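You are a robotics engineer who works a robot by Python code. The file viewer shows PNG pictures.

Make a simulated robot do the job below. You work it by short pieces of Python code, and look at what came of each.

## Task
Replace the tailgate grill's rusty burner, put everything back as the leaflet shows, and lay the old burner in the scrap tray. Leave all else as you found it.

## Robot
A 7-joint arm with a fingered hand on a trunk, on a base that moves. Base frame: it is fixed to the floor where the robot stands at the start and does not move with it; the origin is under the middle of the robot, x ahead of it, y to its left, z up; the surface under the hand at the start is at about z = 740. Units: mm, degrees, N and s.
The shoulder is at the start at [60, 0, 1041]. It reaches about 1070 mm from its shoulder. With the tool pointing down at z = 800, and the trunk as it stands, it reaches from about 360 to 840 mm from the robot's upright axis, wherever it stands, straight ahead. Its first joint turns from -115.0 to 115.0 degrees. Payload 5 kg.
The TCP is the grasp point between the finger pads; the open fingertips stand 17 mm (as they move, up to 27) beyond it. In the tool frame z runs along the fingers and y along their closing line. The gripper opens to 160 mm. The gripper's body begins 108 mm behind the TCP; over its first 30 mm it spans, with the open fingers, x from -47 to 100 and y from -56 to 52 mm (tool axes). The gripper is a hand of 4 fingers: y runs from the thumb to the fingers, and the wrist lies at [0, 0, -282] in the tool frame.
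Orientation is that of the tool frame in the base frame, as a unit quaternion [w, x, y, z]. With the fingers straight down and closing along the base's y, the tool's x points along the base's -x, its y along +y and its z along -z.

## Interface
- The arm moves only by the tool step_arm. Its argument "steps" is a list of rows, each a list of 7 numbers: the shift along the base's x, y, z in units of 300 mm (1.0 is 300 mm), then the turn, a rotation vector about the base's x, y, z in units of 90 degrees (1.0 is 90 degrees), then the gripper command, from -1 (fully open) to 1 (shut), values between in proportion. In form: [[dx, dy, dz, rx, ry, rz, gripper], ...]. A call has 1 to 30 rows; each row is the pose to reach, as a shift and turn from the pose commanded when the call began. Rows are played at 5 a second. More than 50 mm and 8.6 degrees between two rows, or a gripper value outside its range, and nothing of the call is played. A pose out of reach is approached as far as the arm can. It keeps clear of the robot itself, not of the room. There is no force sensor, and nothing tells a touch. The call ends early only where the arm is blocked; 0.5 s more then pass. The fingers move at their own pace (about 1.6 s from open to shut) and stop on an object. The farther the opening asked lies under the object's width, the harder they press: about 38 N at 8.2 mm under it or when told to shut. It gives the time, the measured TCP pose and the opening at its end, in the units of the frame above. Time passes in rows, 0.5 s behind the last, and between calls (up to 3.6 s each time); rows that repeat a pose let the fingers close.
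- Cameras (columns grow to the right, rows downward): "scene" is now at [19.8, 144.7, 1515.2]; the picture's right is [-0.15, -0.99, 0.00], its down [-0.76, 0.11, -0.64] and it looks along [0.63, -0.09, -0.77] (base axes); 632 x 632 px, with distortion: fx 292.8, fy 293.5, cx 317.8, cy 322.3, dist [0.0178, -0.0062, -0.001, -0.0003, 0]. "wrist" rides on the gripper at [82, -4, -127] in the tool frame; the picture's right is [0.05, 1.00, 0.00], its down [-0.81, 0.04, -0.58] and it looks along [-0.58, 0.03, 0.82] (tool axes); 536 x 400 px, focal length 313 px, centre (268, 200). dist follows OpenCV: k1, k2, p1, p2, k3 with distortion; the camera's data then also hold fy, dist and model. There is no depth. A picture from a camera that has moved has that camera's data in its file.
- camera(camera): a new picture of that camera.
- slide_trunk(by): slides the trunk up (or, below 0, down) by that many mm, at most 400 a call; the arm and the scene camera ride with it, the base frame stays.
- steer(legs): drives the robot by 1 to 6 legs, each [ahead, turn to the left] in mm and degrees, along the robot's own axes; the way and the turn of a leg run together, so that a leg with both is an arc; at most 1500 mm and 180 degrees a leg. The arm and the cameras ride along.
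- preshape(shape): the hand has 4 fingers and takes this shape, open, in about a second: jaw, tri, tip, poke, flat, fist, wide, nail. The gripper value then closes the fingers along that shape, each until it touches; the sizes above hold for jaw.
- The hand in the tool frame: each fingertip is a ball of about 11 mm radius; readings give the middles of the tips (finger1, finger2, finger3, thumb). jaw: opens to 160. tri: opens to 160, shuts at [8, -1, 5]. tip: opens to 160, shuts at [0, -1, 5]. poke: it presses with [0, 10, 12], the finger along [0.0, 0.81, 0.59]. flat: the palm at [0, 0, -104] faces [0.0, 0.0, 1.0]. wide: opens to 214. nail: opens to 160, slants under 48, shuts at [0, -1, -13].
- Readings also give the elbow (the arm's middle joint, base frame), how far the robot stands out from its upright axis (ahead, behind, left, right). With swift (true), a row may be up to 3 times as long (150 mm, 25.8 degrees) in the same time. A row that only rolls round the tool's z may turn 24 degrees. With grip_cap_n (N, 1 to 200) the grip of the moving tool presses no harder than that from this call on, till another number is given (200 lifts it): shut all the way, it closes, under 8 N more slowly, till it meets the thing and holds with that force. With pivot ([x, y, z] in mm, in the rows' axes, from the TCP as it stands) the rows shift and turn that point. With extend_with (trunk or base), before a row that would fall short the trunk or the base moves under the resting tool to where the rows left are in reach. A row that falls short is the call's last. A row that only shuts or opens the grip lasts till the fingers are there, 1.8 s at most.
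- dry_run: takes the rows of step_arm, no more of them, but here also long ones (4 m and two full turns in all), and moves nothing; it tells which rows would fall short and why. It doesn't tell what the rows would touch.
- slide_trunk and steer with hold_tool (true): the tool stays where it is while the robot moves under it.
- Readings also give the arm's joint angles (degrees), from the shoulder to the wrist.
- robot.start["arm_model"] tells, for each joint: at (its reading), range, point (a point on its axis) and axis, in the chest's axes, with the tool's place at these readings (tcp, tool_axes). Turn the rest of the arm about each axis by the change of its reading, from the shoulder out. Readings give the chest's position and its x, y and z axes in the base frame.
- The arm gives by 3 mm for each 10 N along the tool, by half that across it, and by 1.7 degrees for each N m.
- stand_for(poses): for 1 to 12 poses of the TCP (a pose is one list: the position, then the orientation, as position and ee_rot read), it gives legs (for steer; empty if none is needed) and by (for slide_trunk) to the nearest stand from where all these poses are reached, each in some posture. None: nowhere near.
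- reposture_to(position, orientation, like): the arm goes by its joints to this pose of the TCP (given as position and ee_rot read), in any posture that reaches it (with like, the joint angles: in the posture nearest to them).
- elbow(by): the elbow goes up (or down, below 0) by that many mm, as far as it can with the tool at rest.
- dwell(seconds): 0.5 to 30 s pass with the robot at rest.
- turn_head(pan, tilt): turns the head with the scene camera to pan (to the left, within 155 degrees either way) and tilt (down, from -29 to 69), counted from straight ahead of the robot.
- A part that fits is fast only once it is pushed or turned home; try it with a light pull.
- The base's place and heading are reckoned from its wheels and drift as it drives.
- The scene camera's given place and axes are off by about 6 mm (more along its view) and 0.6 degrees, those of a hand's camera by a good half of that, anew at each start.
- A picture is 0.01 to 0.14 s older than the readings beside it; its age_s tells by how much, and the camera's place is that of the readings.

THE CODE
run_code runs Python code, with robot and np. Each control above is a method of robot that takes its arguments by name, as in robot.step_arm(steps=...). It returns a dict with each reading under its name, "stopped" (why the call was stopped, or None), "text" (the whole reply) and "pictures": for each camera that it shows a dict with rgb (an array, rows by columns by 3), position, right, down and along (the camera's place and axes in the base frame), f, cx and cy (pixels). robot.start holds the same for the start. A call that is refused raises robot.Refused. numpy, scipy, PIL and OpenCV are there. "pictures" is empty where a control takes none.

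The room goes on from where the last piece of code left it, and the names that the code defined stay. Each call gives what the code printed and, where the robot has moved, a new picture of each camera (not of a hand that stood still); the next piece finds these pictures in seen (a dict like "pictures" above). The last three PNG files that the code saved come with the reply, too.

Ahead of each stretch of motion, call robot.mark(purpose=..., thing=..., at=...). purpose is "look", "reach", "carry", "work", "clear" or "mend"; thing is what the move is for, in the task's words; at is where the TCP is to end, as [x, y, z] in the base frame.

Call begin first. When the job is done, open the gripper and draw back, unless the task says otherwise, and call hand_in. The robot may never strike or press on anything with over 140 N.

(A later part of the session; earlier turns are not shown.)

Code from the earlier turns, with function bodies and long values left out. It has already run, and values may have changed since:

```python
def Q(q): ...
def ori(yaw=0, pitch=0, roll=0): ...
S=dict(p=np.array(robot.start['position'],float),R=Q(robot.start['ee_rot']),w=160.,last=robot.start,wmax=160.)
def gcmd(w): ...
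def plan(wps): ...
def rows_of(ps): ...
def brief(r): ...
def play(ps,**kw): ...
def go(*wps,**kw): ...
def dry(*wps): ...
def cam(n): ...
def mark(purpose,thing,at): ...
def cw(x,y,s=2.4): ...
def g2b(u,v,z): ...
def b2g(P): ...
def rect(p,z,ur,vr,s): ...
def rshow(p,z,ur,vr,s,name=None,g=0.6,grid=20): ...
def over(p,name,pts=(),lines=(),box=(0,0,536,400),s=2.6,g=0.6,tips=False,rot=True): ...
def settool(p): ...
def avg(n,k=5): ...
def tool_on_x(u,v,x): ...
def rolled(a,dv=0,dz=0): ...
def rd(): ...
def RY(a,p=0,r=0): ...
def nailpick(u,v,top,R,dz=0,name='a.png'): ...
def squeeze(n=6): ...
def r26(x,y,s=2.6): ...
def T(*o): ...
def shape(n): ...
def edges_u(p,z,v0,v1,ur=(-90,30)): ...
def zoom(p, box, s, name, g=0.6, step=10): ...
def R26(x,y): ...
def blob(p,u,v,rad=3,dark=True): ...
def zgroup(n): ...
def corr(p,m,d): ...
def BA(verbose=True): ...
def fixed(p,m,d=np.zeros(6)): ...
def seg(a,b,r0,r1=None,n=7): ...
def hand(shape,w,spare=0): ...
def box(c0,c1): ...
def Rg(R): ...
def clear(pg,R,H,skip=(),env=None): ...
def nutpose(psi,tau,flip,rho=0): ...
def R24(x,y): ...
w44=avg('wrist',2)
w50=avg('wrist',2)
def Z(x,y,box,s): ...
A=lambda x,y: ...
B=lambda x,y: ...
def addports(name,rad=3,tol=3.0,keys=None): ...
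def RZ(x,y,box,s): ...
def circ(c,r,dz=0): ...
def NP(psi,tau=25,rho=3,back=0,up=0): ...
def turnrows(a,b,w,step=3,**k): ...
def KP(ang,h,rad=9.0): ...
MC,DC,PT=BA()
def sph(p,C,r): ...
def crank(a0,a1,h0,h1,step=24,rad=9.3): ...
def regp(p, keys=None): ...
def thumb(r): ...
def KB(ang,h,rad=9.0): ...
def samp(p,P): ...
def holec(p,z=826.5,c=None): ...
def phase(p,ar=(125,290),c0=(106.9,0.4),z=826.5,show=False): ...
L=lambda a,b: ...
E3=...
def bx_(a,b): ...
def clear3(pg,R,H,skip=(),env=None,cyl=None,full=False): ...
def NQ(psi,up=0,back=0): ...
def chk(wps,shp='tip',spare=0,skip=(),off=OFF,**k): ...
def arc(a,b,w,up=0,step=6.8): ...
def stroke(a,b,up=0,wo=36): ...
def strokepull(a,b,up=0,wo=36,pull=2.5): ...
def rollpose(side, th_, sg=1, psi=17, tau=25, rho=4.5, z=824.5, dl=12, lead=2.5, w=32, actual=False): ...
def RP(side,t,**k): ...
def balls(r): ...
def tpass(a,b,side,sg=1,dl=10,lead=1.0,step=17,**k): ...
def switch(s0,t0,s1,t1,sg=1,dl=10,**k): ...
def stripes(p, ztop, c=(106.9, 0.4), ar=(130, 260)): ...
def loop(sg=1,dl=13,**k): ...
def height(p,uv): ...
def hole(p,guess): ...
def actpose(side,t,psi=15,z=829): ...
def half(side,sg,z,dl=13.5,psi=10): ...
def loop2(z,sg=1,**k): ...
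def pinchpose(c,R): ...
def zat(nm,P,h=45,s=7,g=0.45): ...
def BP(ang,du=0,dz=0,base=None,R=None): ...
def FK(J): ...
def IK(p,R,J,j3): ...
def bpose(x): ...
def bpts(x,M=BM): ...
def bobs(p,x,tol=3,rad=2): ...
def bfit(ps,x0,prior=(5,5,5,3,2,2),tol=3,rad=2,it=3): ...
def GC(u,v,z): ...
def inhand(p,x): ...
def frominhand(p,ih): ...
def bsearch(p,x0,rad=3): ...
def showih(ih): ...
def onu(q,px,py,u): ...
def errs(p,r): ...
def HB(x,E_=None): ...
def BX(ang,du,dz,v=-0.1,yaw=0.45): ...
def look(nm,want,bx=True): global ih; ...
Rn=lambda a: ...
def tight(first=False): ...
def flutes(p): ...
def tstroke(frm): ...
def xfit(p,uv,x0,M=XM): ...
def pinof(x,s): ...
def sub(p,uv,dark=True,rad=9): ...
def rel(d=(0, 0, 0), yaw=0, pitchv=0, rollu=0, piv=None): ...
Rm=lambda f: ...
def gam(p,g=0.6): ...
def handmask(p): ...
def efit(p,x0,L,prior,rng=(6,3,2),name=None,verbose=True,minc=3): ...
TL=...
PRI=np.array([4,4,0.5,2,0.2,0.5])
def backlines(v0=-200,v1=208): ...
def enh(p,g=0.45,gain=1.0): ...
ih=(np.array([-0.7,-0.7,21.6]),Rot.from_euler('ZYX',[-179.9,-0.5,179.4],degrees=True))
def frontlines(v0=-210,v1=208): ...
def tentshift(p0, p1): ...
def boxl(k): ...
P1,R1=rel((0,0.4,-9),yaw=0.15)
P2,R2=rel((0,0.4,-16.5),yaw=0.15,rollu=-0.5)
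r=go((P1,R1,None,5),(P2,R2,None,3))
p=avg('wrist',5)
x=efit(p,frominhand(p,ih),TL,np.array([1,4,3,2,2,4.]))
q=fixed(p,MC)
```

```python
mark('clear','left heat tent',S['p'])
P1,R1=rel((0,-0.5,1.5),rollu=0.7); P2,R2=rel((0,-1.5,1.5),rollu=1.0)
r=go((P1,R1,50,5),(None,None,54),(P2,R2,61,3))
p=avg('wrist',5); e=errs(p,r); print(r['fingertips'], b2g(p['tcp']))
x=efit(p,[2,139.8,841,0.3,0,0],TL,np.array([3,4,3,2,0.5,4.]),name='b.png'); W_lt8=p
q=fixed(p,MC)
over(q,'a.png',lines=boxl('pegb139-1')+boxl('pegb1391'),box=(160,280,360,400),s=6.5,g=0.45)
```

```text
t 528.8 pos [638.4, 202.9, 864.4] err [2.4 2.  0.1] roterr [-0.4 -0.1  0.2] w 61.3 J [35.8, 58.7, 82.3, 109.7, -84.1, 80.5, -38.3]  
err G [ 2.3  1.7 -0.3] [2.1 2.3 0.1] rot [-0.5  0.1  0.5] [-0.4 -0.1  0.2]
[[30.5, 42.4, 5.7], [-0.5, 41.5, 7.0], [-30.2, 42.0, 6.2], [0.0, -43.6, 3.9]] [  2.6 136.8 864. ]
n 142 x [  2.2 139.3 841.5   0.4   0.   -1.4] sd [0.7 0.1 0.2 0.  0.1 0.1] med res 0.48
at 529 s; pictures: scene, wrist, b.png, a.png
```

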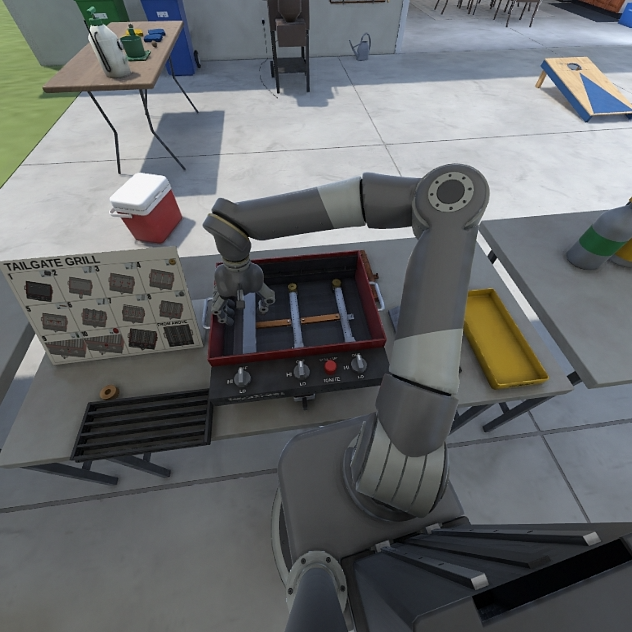

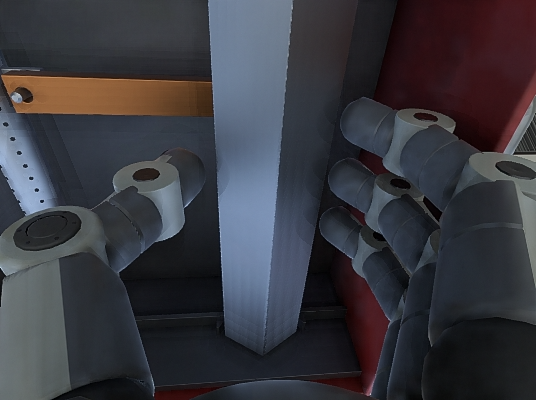

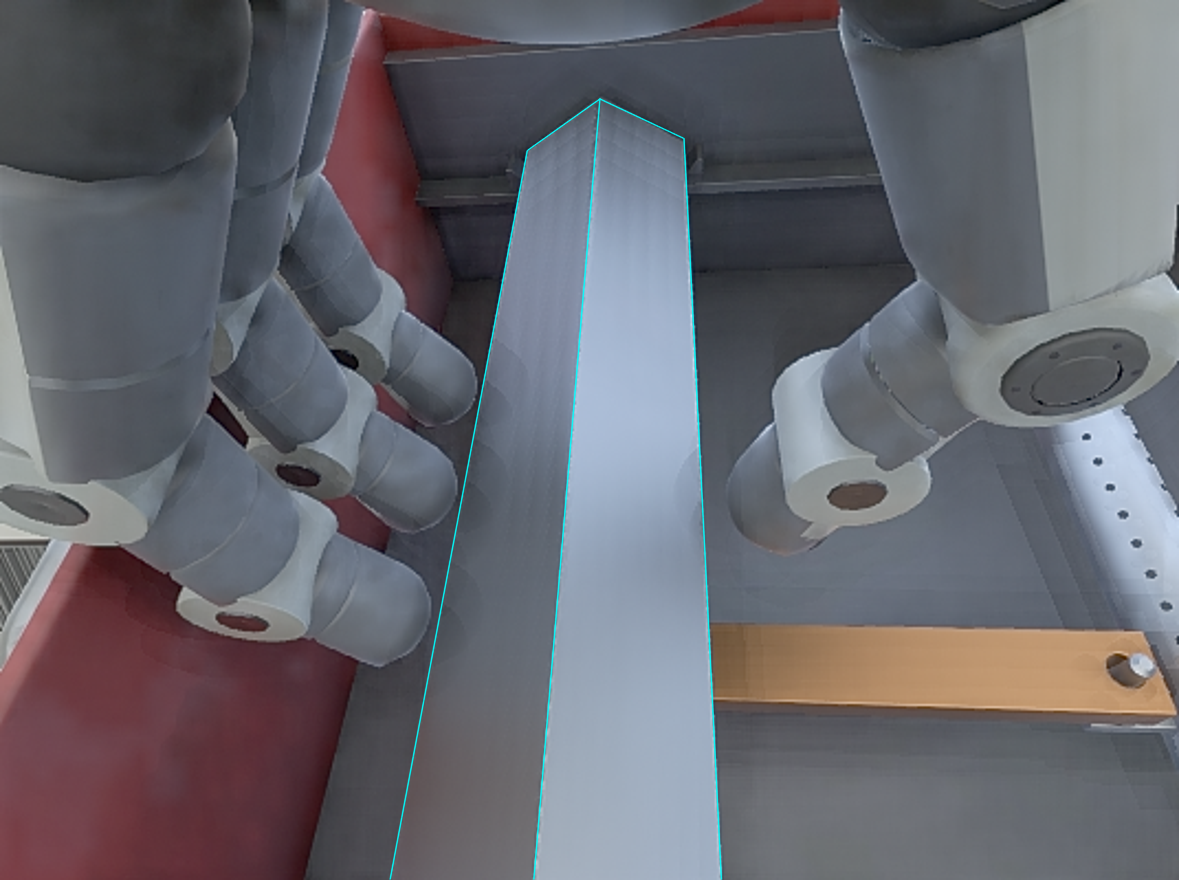

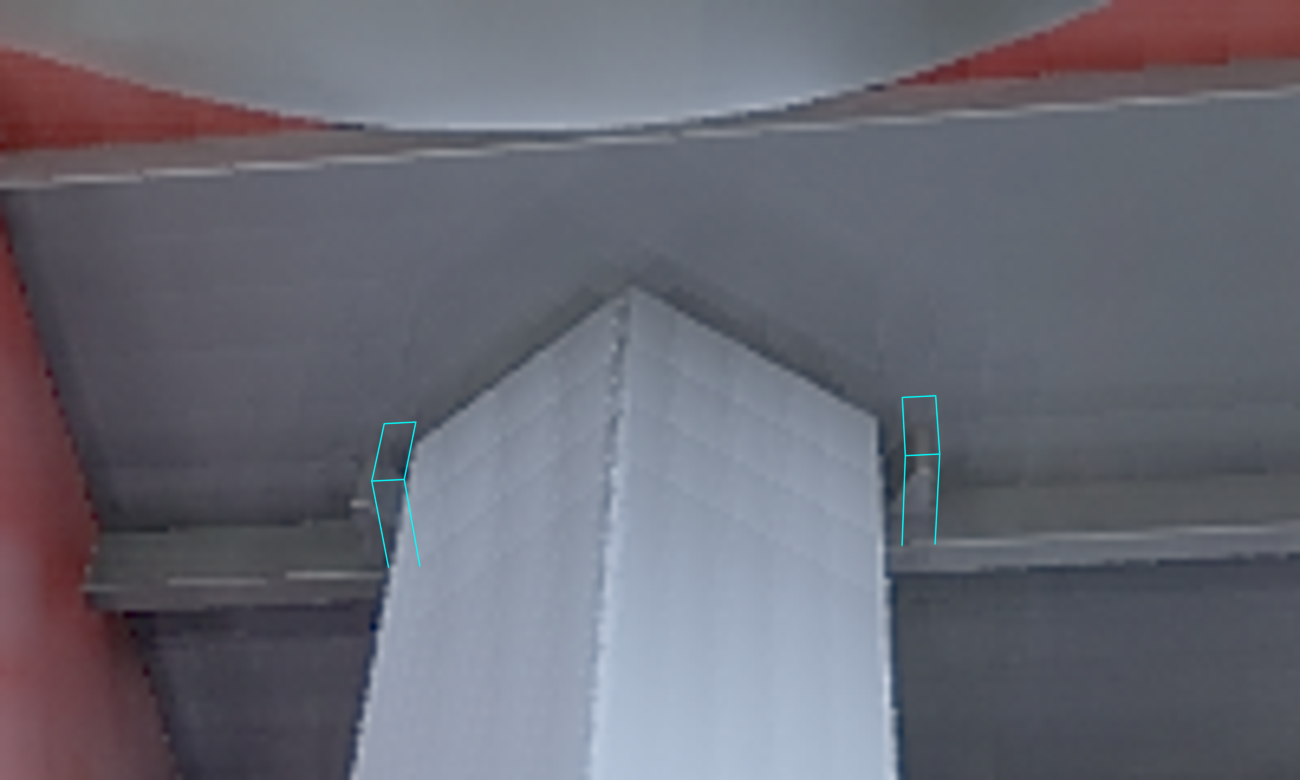

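```python
E=np.array([1.2,1.0,0.5]); RE=np.array([0,0.3,0.3])
R=RY(-180)
wp=[(*rel((0,-3,30)),62,18),(g2b(-5,120,940),RY(-8,0,3),66,35),(g2b(-60,-120,960),RY(-95),70,45),(g2b(-110,-320,940),RY(-172),70,45),(GC(-116.2,-331.5,880),R,70,45),(GC(-116.2,-331.5,810),R,70,40)]
t=robot.dry_run(steps=rows_of([(w[0],w[1],70) for w in wp]))['text']; print(t)
if 'every row is in reach' in t:
    mark('reach','right heat tent',g2b(-116.2,-331.5,758))
    r=go(*wp,grip_cap_n=15)
    p=avg('wrist',4); e=errs(p,r); print(r['fingertips'])
    x=efit(p,[-116.2,-330.9,738,180,0,0],TL,PRI,name='a.png'); W_rt0=p
```

```text
would fall short: row 5, 6 (row 5: joint 7 at its end (1 is at the shoulder); short by 18.0 mm and 104.0 degrees; another posture of the arm reaches the last pose; with extend_with the robot looks for a place from which the rows are in reach)
fingertips at the last pose, as now bent (base frame): [[484.0, -291.0, 804.0], [454.0, -286.0, 803.0], [425.0, -282.0, 804.0], [465.0, -201.0, 806.0]]
at 529 s; pictures: scene, wrist
```

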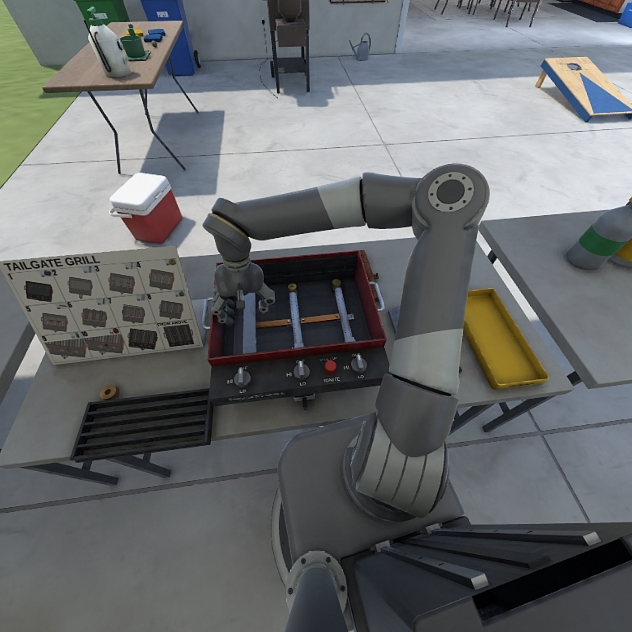

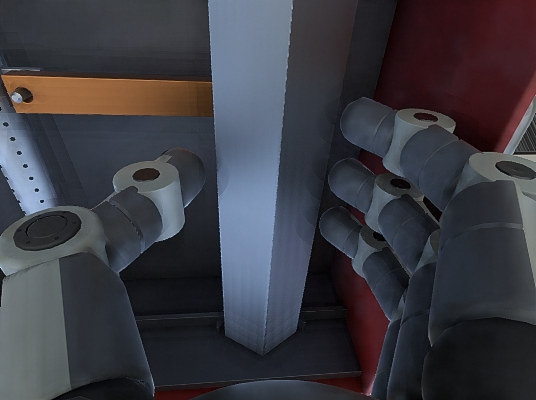

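```python
def rows_of(ps):
    out=[]; prev=np.zeros(3)
    for p_,R_,w_ in ps:
        rv=(R_*S['R'].inv()).as_rotvec(); a=np.linalg.norm(rv)
        if a>1e-6:
            alt=rv*(a-2*np.pi)/a
            if np.linalg.norm(alt-prev)<np.linalg.norm(rv-prev): rv=alt
        prev=rv; out.append(list(map(float,list((p_-S['p'])/300)+list(rv/(np.pi/2))+[gcmd(w_)])))
    return out
def ok(wp):
    t=robot.dry_run(steps=rows_of([(w[0],w[1],70) for w in wp]))['text'].split('\n')[0]; print(t); return 'every row is in reach' in t
if ok(wp):
    mark('reach','right heat tent',g2b(-116.2,-331.5,758))
    r=go(*wp,grip_cap_n=15)
    p=avg('wrist',4); e=errs(p,r); print(r['fingertips'])
    x=efit(p,[-116.2,-330.9,738,180,0,0],TL,PRI,name='a.png'); W_rt0=p
```

```text
every row is in reach
t 535.1 pos [460.6, -246.1, 811.7] err [2.3 1.2 2.2] roterr [0.5 0.1 0. ] w 69.5 J [106.4, 57.3, 83.7, 131.5, -88.5, 76.3, 93.9]  
err G [ 1.6 -0.   1.2] [2.1 1.5 2.2] rot [0.6 0.1 0.2] [0.5 0.1 0.1]
[[30.9, 44.9, 6.2], [-0.4, 45.3, 7.6], [-29.6, 45.2, 5.8], [0.3, -46.4, 3.3]]
n 140 x [-116.5 -332.4  737.5  180.3    0.2    0.2] sd [0.7 0.1 0.3 0.  0.2 0.2] med res 0.44
at 535 s; pictures: scene, wrist, a.png
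```

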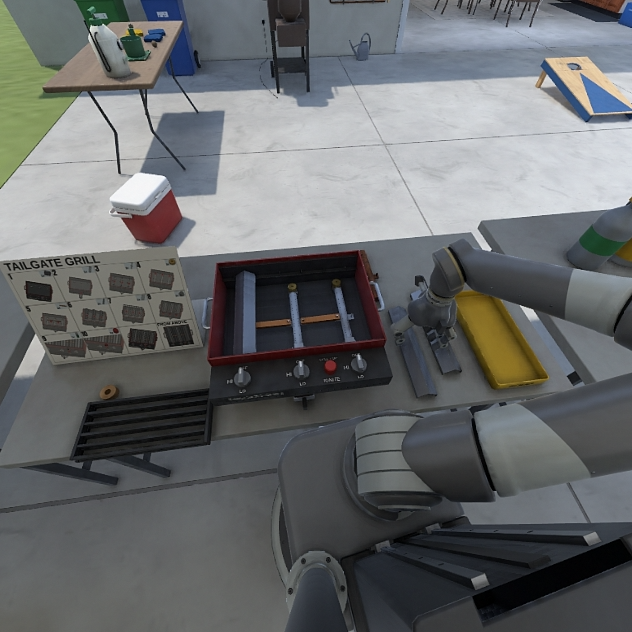

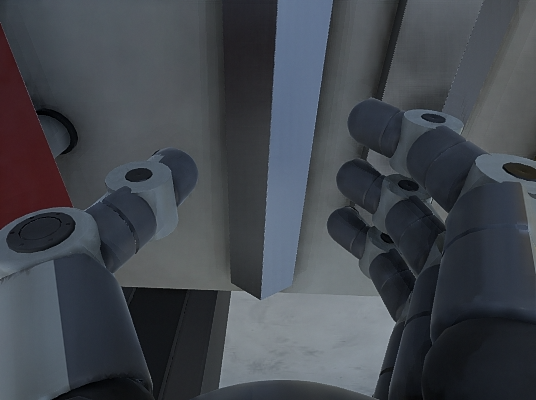

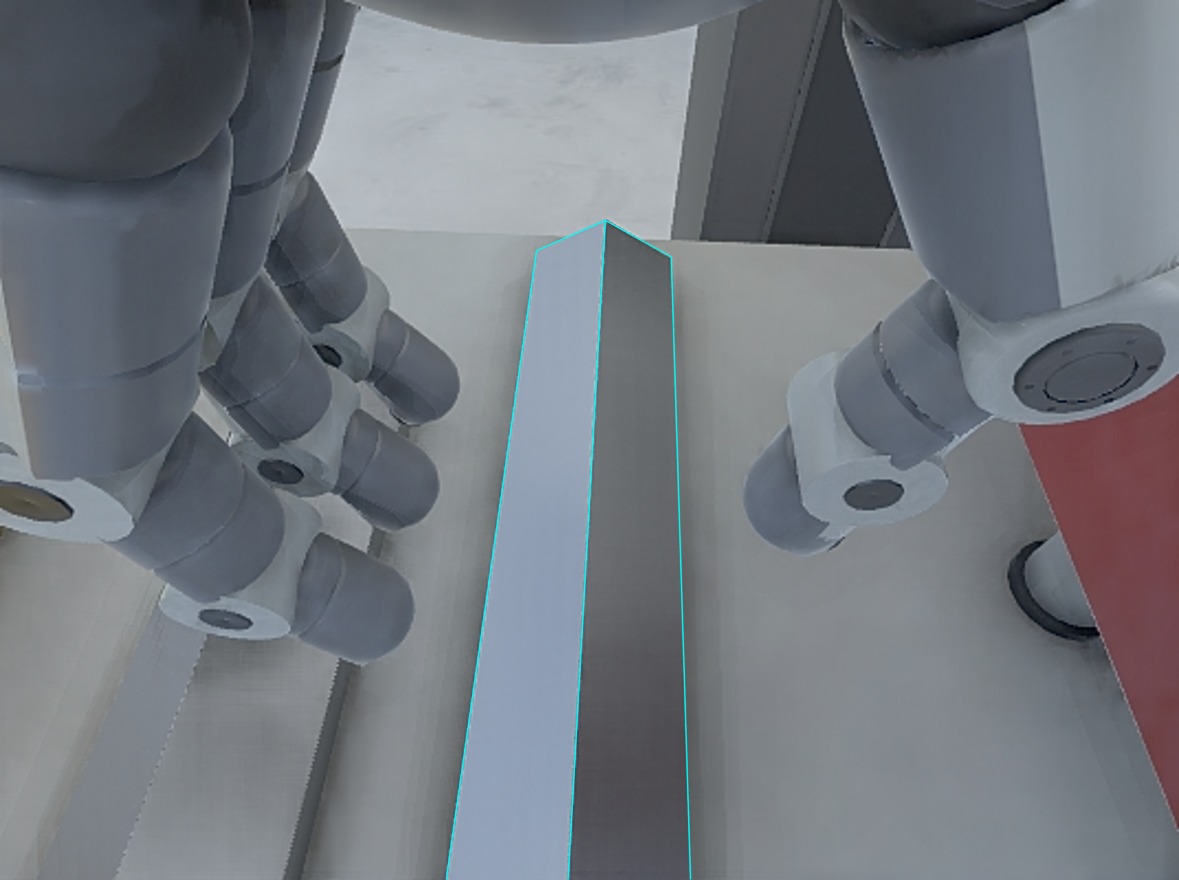

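```python
print(S['last']['elbow'])
r=go((*rel((-0.6,-0.7,-38),yaw=0.1,rollu=-0.3),70,25),(*rel((-0.6,-0.7,-48),yaw=0.1,rollu=-0.3),68,10),(*rel((-0.6,-0.7,-53),yaw=0.1,rollu=-0.3),66,5),(None,None,40),(None,None,40),grip_cap_n=15)
print(r['fingertips'])
p=avg('wrist',4); e=errs(p,r); print(b2g(p['tcp']))
x=efit(p,[-116.5,-332.4,737.5,180.3,0,0],TL,np.array([4,4,2,2,0.3,3.]),name='a.png'); W_rt1=p
ih=inhand(p,x); showih(ih)
```

```text
[103.3, -325.6, 1245.0]
t 537.0 pos [458.9, -246.2, 758.5] err [1.3 1.7 2. ] roterr [ 0.2  0.2 -0.2] w 52.8 J [102.9, 61.0, 76.3, 132.5, -95.7, 72.4, 99.7]  
[[29.7, 37.5, 5.9], [-0.2, 36.7, 5.7], [-30.0, 37.4, 5.8], [-0.5, -38.2, 4.2]]
err G [-0.2  0.4  0.1] [1.  1.9 2. ] rot [0.3 0.1 0.2] [ 0.2  0.2 -0.2]
[-118.2 -332.8  756.6]
n 126 x [-117.7 -332.2  735.6  180.3    0.1    0.2] sd [0.7 0.1 0.2 0.  0.1 0.1] med res 0.48
in hand [ 0.6 -0.5 21. ] [ 180.    -0.2 -179.8]
at 537 s; pictures: scene, wrist, a.png
```

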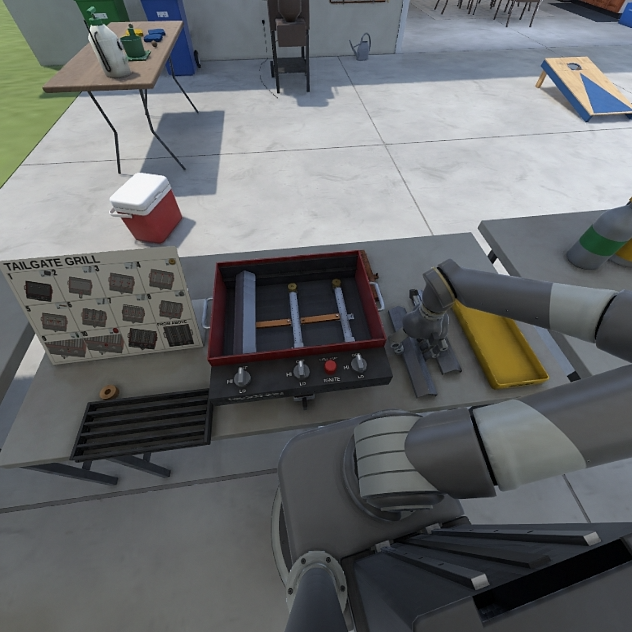

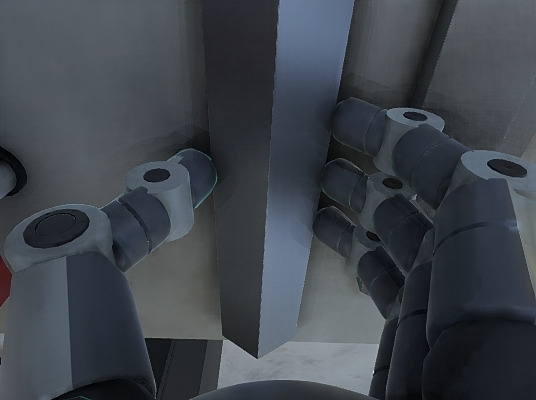

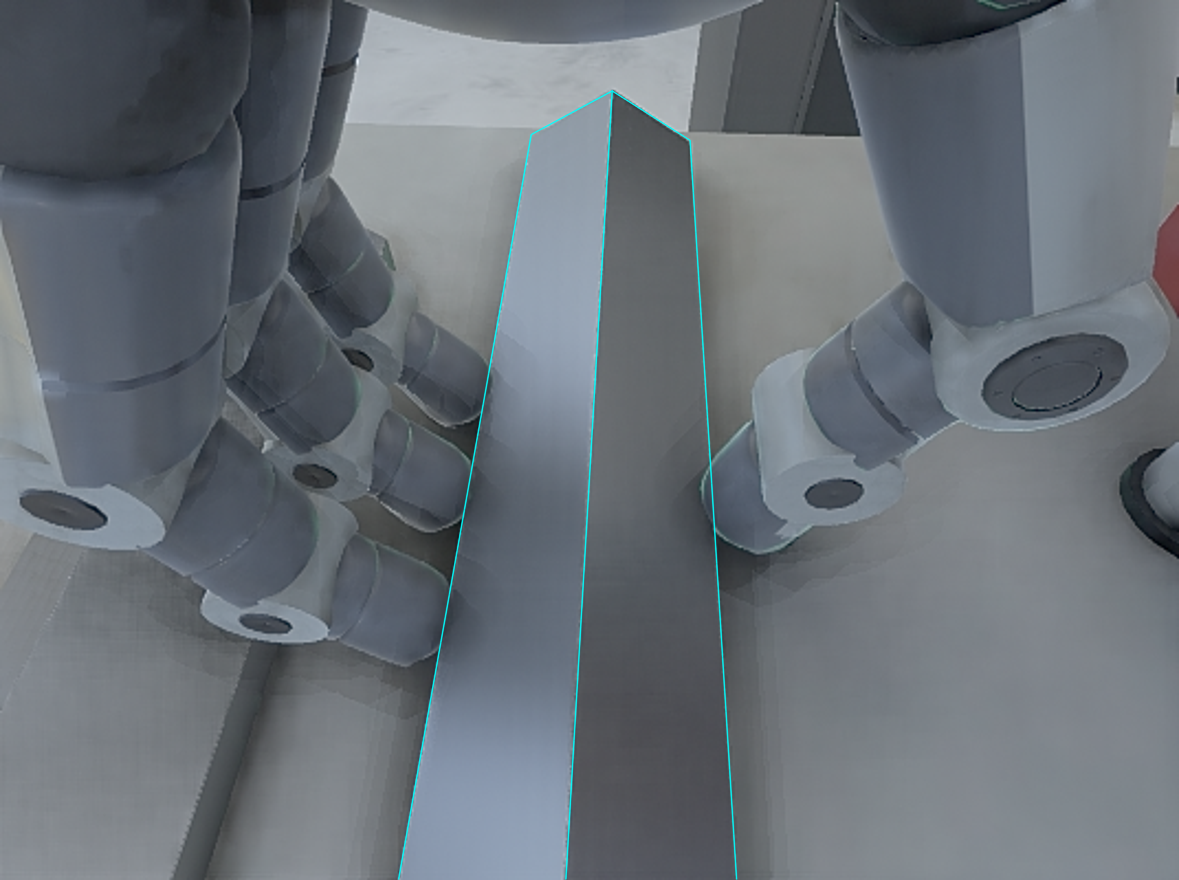

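```python
mark('carry','right heat tent',g2b(2.6,-138,864))
E=np.array([0.8,1.4,1.0]); RE=np.array([0.2,0.1,0.2]); ih=(np.array([0.6,-0.5,21.2]),ih[1])
wp=[(*rel((0,0,3)),None,3),(*rel((0,0,10)),None,7),(*rel((0,0,40)),None,15),(g2b(-110,-328,900),RY(-180),None,40),(g2b(-85,-295,945),RY(-180),None,40),(g2b(-20,-175,950),RY(-180,0,3),None,45),(*HB([2.6,-139.5,918,180.3,0,4.5]),None,30),(*HB([2.6,-139.5,906,180.3,0,4.5]),None,12)]
if ok(wp):
    r=go(*wp)
    p=avg('wrist',5); e=errs(p,r); print(r['fingertips'], b2g(p['tcp']))
    x=efit(p,frominhand(p,ih),TL,np.array([1,4,3,2,2,4.])); W_rt2=p; showih(inhand(p,x))
    over(fixed(p,MC),'a.png',lines=frontlines(),box=(0,220,380,380),s=3.6,g=0.45)
```

```text
every row is in reach
t 540.7 pos [604.5, -67.7, 928.1] err [3.4 4.1 1.9] roterr [ 0.3  0.  -0.1] w 50.5 J [71.9, 44.8, 88.2, 116.2, -76.9, 87.3, 109.0]  
err G [1.4 2.7 0.6] [2.8 4.5 1.9] rot [ 0.3 -0.1  0.1] [ 0.3  0.  -0.1]
[[30.5, 37.1, 6.2], [0.9, 36.2, 5.9], [-29.4, 36.1, 5.7], [-0.2, -37.2, 4.2]] [   2.7 -137.1  926.8]
n 123 x [   3.5 -138.2  905.1 -179.9    0.1    3.6] sd [0.6 0.1 0.2 0.  0.1 0.2] med res 0.5
in hand [ 0.8 -0.6 21.7] [-179.9   -0.1  179.4]
at 541 s; pictures: scene, wrist, a.png
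```

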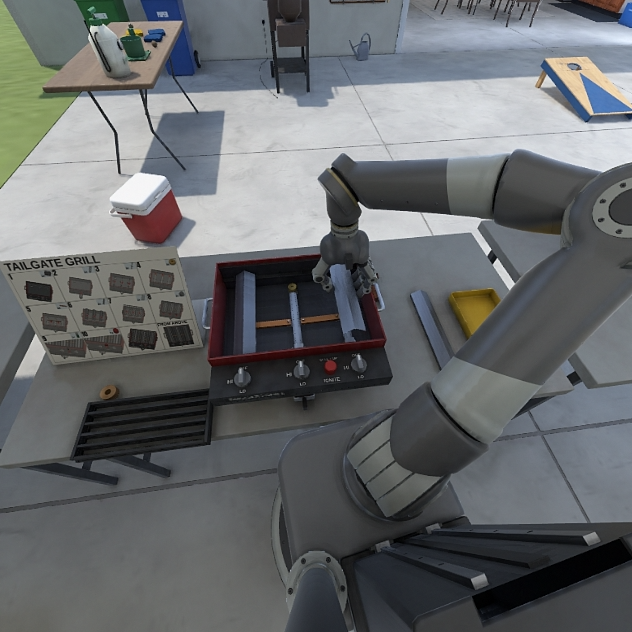

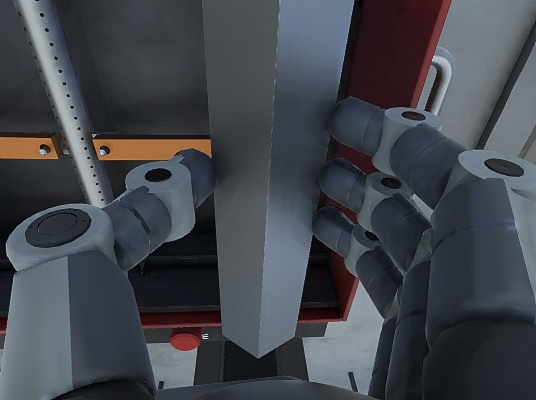

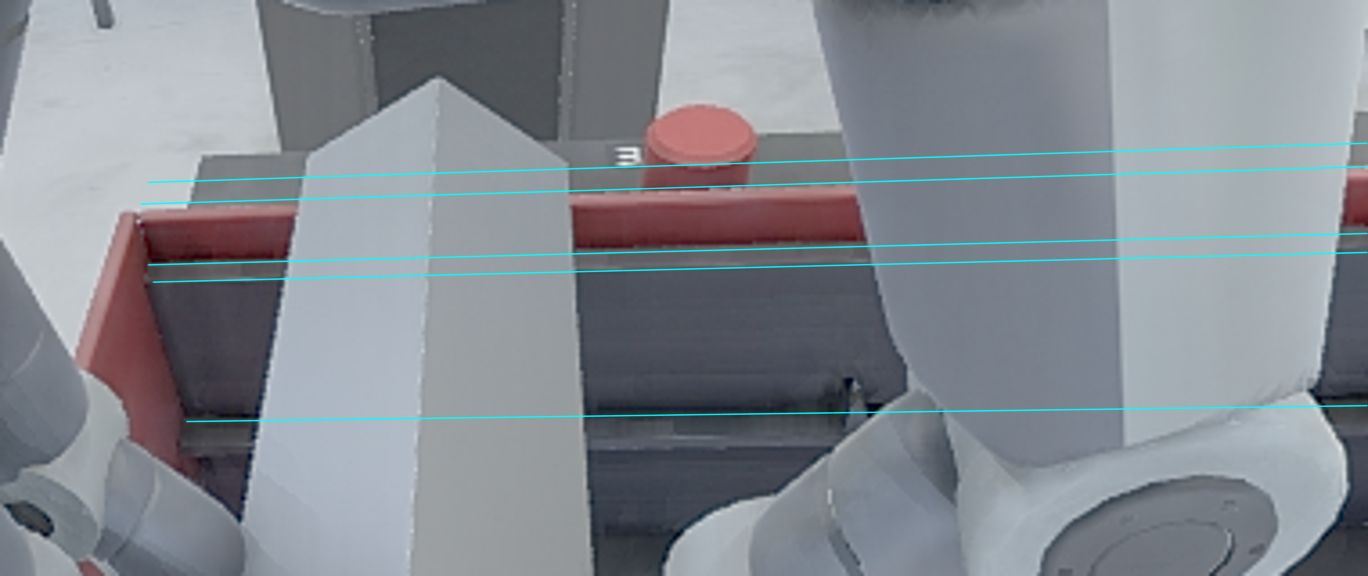

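```python
ih=inhand(W_rt2,x); ih=(np.array([0.6,ih[0][1],ih[0][2]]),ih[1])
def tentcheck(name=None):
    p=avg('wrist',4); e=errs(p,S['last']); 
    x=efit(p,frominhand(p,ih),TL,np.array([0.7,4,3,2,2,4.]),name=name); i2=inhand(p,x); showih(i2)
    d=np.degrees((ih[1].inv()*i2[1]).as_rotvec()); print('turned in hand',d.round(2), 'TCP',b2g(p['tcp']))
    return p,x,np.abs(d[1:]).max()<0.6 and abs(d[0])<1.5 and abs(i2[0][2]-ih[0][2])<0.7
r=go((*rel((-1.2,-2.0,-12),yaw=0.2),None,12),(*rel((-1.2,-2.0,-24),yaw=0.2),None,6))
p,x,good=tentcheck()
if good:
    r=go((*rel((0,0,-26)),None,13)); p,x,good=tentcheck()
W_rt3=p
def boxf(v):
    a,b=np.array([-156,v-2,840]),np.array([-143.5,v+2,852]); return [np.array([g2b(b[0],a[1],a[2]),g2b(b[0],a[1],b[2]),g2b(b[0],b[1],b[2]),g2b(b[0],b[1],a[2])]),np.array([g2b(b[0],a[1],b[2]),g2b(a[0],a[1],b[2]),g2b(a[0],b[1],b[2]),g2b(b[0],b[1],b[2])])]
over(fixed(p,MC),'a.png',lines=boxf(-172)+boxf(-108),box=(160,260,360,380),s=6.5,g=0.4)
over(fixed(w44,MC),'b.png',lines=boxf(-172)+boxf(-108),box=(160,280,360,400),s=6.5,g=0.4)
```

```text
t 541.8 pos [601.8, -70.4, 902.6] err [2.1 3.2 0.4] roterr [ 0.3 -0.1  0.4] w 50.4 J [71.2, 46.7, 86.2, 118.0, -78.8, 84.9, 111.0]  
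err G [1.7 0.8 0.1] [1.7 3.4 0.4] rot [ 0.3 -0.   0.5] [ 0.3 -0.1  0.3]
n 124 x [   2.6 -142.1  880.6 -179.2    0.8    3.7] sd [0.6 0.1 0.2 0.  0.1 0.2] med res 0.49
in hand [ 0.9 -0.5 21.7] [-180.    -1.   179.5]
turned in hand [0.1 0.8 0.1] TCP [   1.7 -141.1  902.3]
at 542 s; pictures: scene, wrist, a.png, b.png
```

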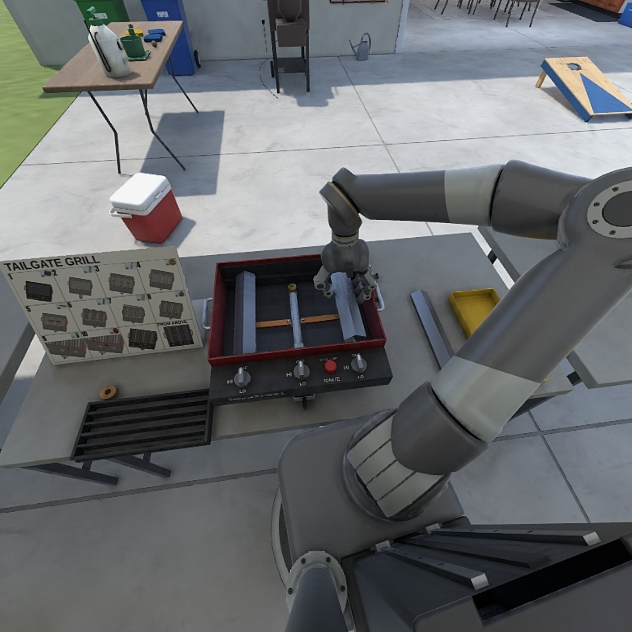

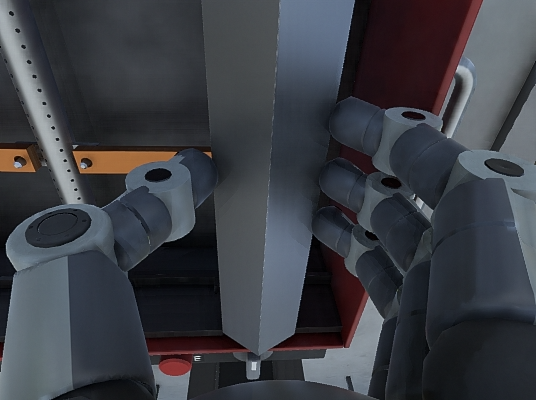

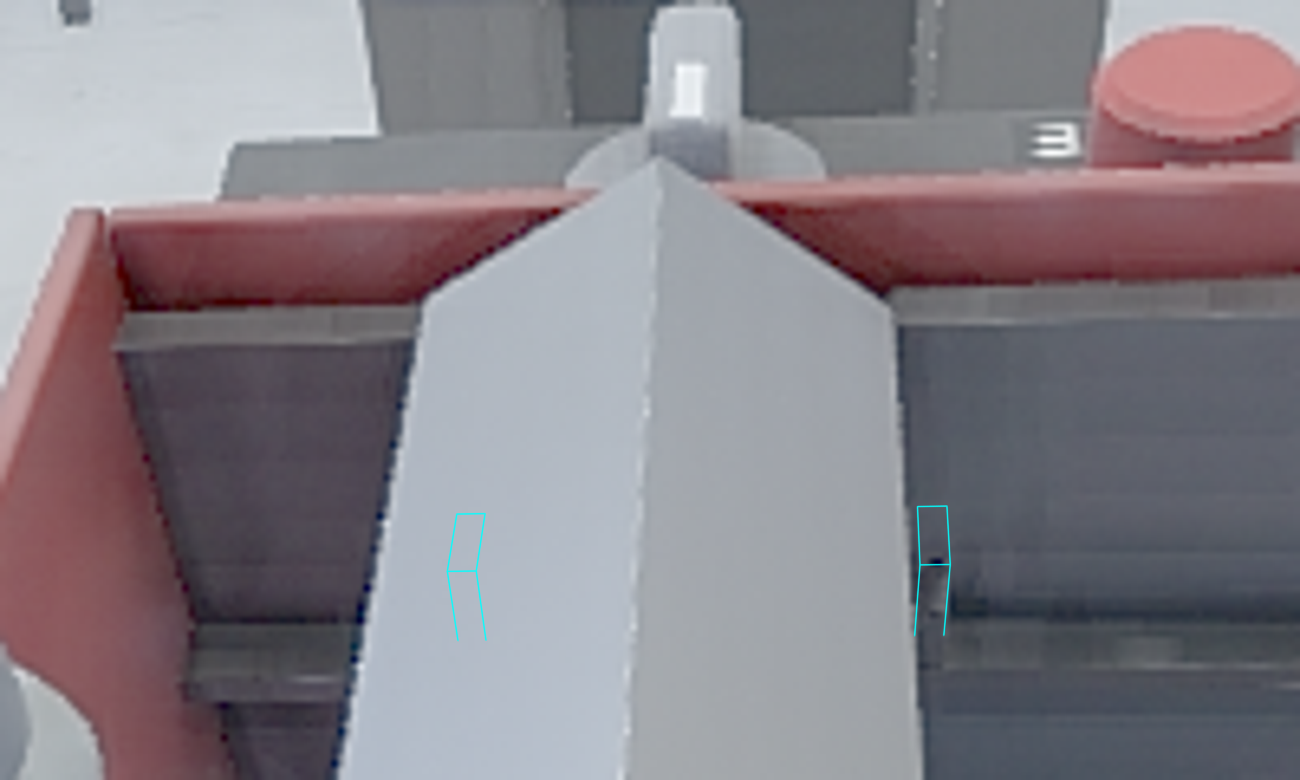

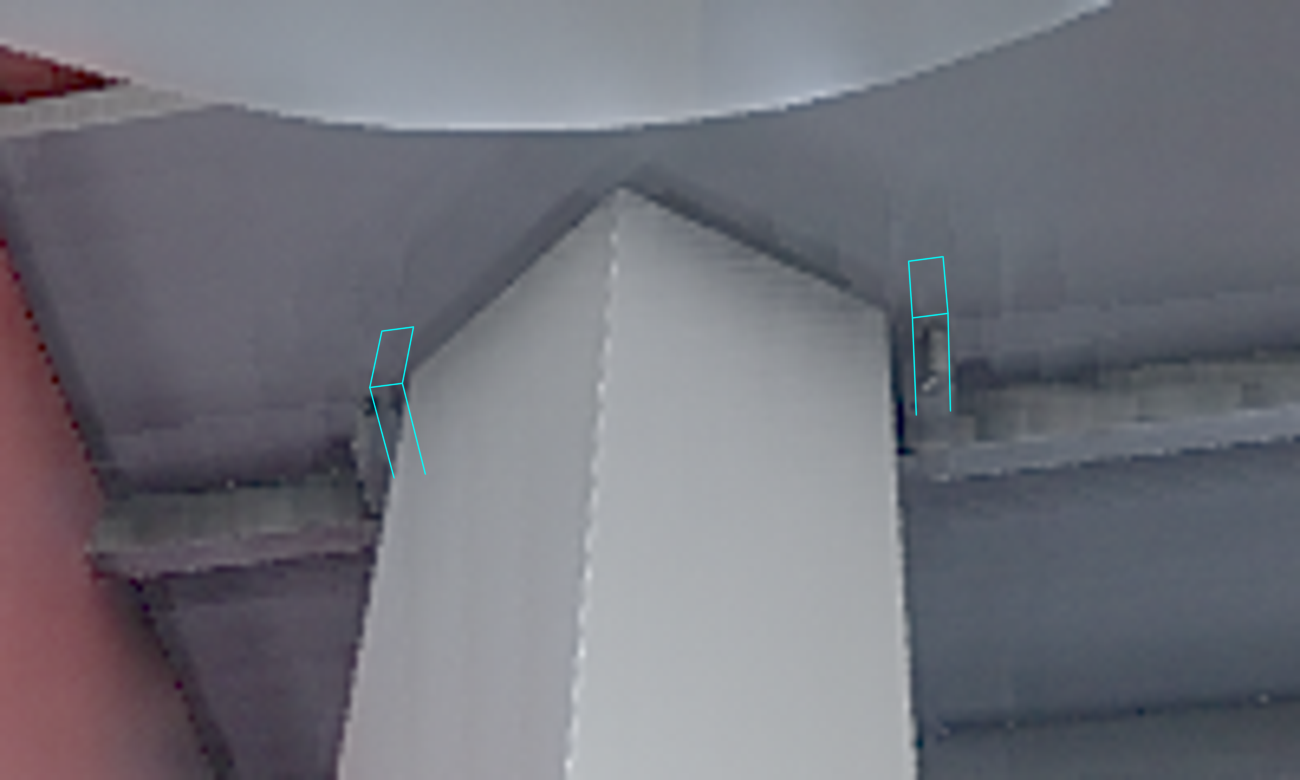

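```python
ih=(ih[0],inhand(p,x)[1])
r=go((*rel((-0.8,0.3,0),yaw=-0.3),None,5),(*rel((-0.8,0.6,-6),yaw=-0.3),None,6))
p,x,good=tentcheck()
if good:
    r=go((*rel((0,0,-19)),None,10)); p,x,good=tentcheck()
W_rt4=p
over(fixed(p,MC),'a.png',lines=boxf(-172)+boxf(-108),box=(160,260,360,380),s=6.5,g=0.4)
```

```text
t 542.7 pos [601.5, -71.6, 896.4] err [2.5 1.3 0.2] roterr [ 0.3 -0.1  0.1] w 50.4 J [71.0, 46.9, 85.6, 118.4, -79.0, 84.2, 112.1]  
err G [1.1 0.4 2. ] [2.4 1.6 0.2] rot [0.4 0.  0.3] [ 0.3 -0.1  0.1]
n 123 x [   1.2 -141.8  876.6 -179.7    0.5    3.5] sd [0.5 0.1 0.2 0.  0.1 0.2] med res 0.48
in hand [ 0.8 -0.5 21.6] [180.   -0.7 179.5]
turned in hand [-0.  -0.3  0. ] TCP [   0.4 -140.8  898.2]
t 543.5 pos [601.1, -71.0, 878.8] err [2.1 1.9 1.6] roterr [0.3 0.  0.1] w 50.4 J [69.8, 47.9, 83.4, 119.4, -80.1, 82.1, 114.2]  
err G [ 1.7 -0.1  1.1] [1.9 2.2 1.6] rot [0.3 0.  0.4] [0.3 0.  0.1]
n 124 x [   1.6 -142.3  856.5 -179.6    0.6    3.6] sd [0.5 0.1 0.2 0.  0.1 0.2] med res 0.5
in hand [ 0.7 -0.6 21.7] [180.   -0.7 179.4]
turned in hand [-0.1 -0.2  0. ] TCP [   1.  -141.3  878.3]
at 544 s; pictures: scene, wrist, a.png
```

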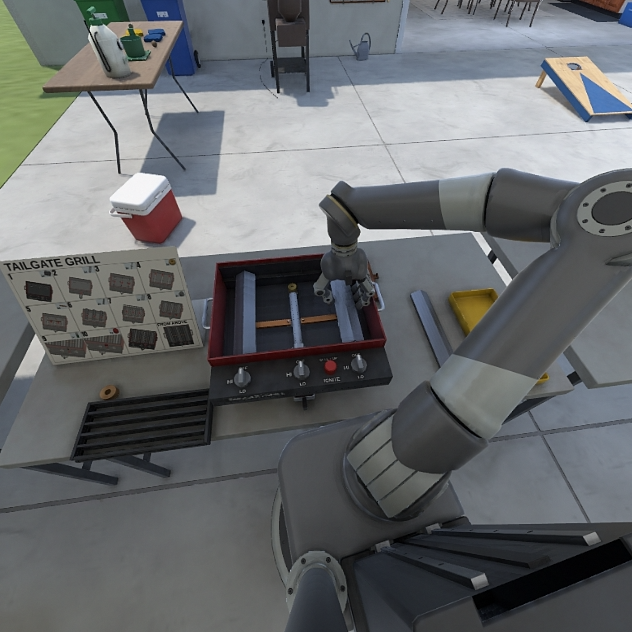

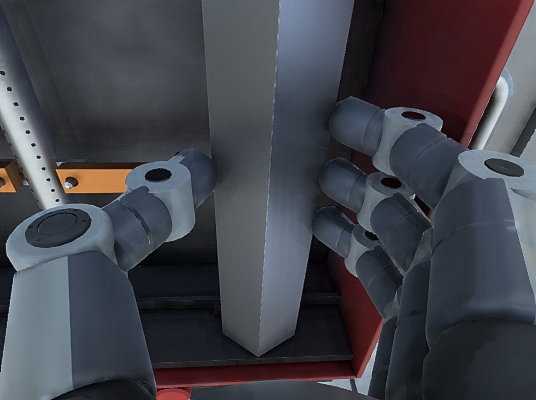

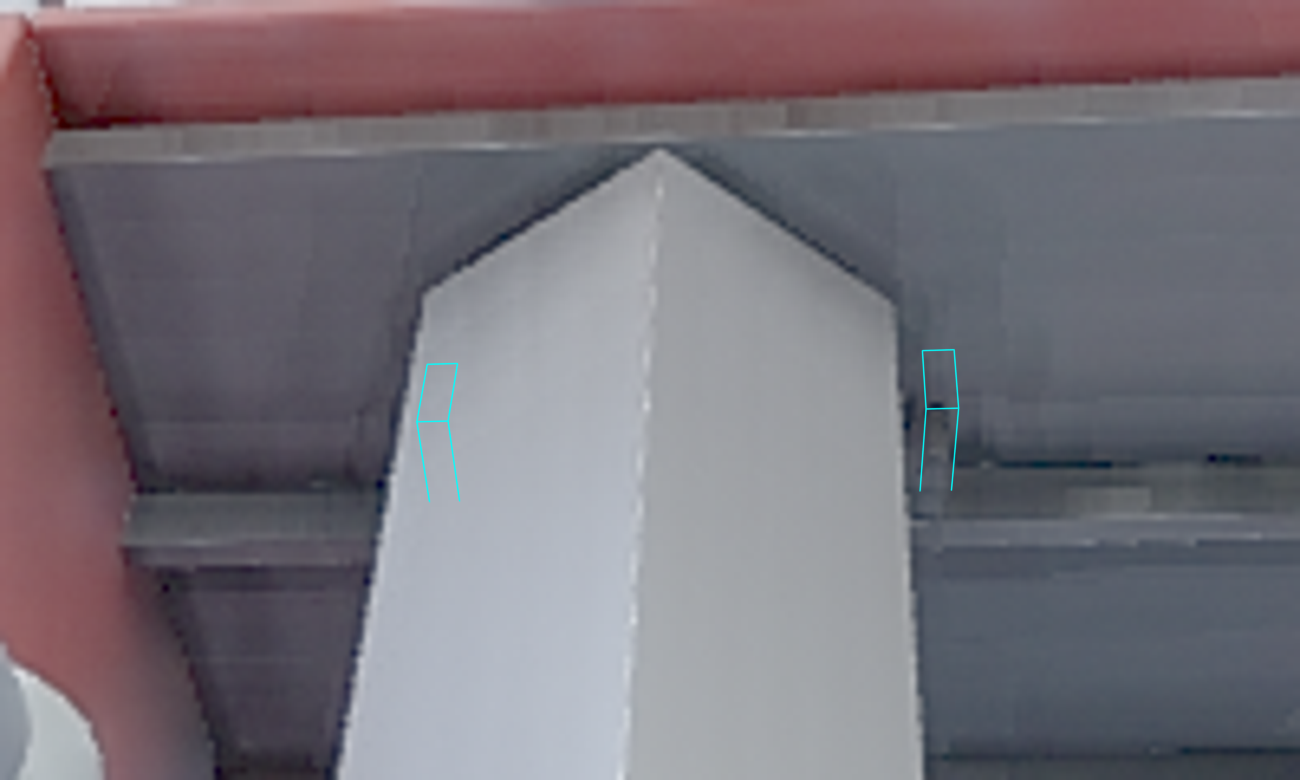

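```python
r=go((*rel((1,1.9,-3),pitchv=0.3),None,4),(*rel((1,1.9,-10),pitchv=0.4),None,7),(*rel((1,1.9,-14.3),pitchv=0.4),None,2.5))
p,x,good=tentcheck(); W_rt5=p
over(fixed(p,MC),'b.png',lines=boxf(-172)+boxf(-108),box=(160,280,360,400),s=6.5,g=0.4)
if abs(x[4])<1.0 and x[2]<846:
    mark('clear','right heat tent',S['p'])
    P1,R1=rel((0,0,-0.5)); P2,R2=rel((0,1.2,-0.5),rollu=-0.8)
    r=go((P1,R1,50,5),(None,None,54),(P2,R2,61,3))
    p=avg('wrist',5); e=errs(p,r); print(r['fingertips'], b2g(p['tcp']))
    x=efit(p,[2.6,-139.5,841.3,180.3,0,0],TL,np.array([3,4,3,2,0.5,4.])); W_rt6=p
    over(fixed(p,MC),'a.png',lines=boxf(-172)+boxf(-108),box=(160,280,360,400),s=6.5,g=0.4)
```

```text
t 544.7 pos [602.8, -69.2, 865.3] err [2.6 1.9 2.4] roterr [0.5 0.1 0. ] w 50.4 J [68.4, 49.5, 81.7, 119.4, -81.4, 81.5, 115.3]  
err G [1.6 0.1 0.5] [2.3 2.3 2.4] rot [ 0.6 -0.1  0.4] [0.5 0.1 0.1]
n 124 x [   2.4 -140.   841.6 -179.6    0.2    2.3] sd [0.5 0.1 0.2 0.  0.1 0.2] med res 0.49
in hand [ 0.7 -0.7 21.8] [-180.    -0.8  178.3]
turned in hand [-1.2 -0.2 -0. ] TCP [   1.9 -139.2  863.3]
t 545.8 pos [600.6, -68.2, 862.1] err [ 0.2  1.8 -0.3] roterr [0.4 0.1 0. ] w 59.7 J [67.3, 49.1, 81.0, 119.4, -81.8, 81.8, 115.9]  
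err G [0.9 0.6 0.7] [ 0.   1.8 -0.3] rot [0.4 0.2 0.2] [0.4 0.1 0.1]
[[30.5, 41.1, 5.9], [0.5, 41.0, 6.7], [-29.8, 41.3, 6.1], [0.2, -41.8, 3.9]] [   1.2 -137.5  863.1]
n 140 x [   2.2 -138.7  841.9  180.2    0.1   -1.5] sd [0.7 0.1 0.2 0.  0.1 0.1] med res 0.46
at 546 s; pictures: scene, wrist, b.png, a.png
```

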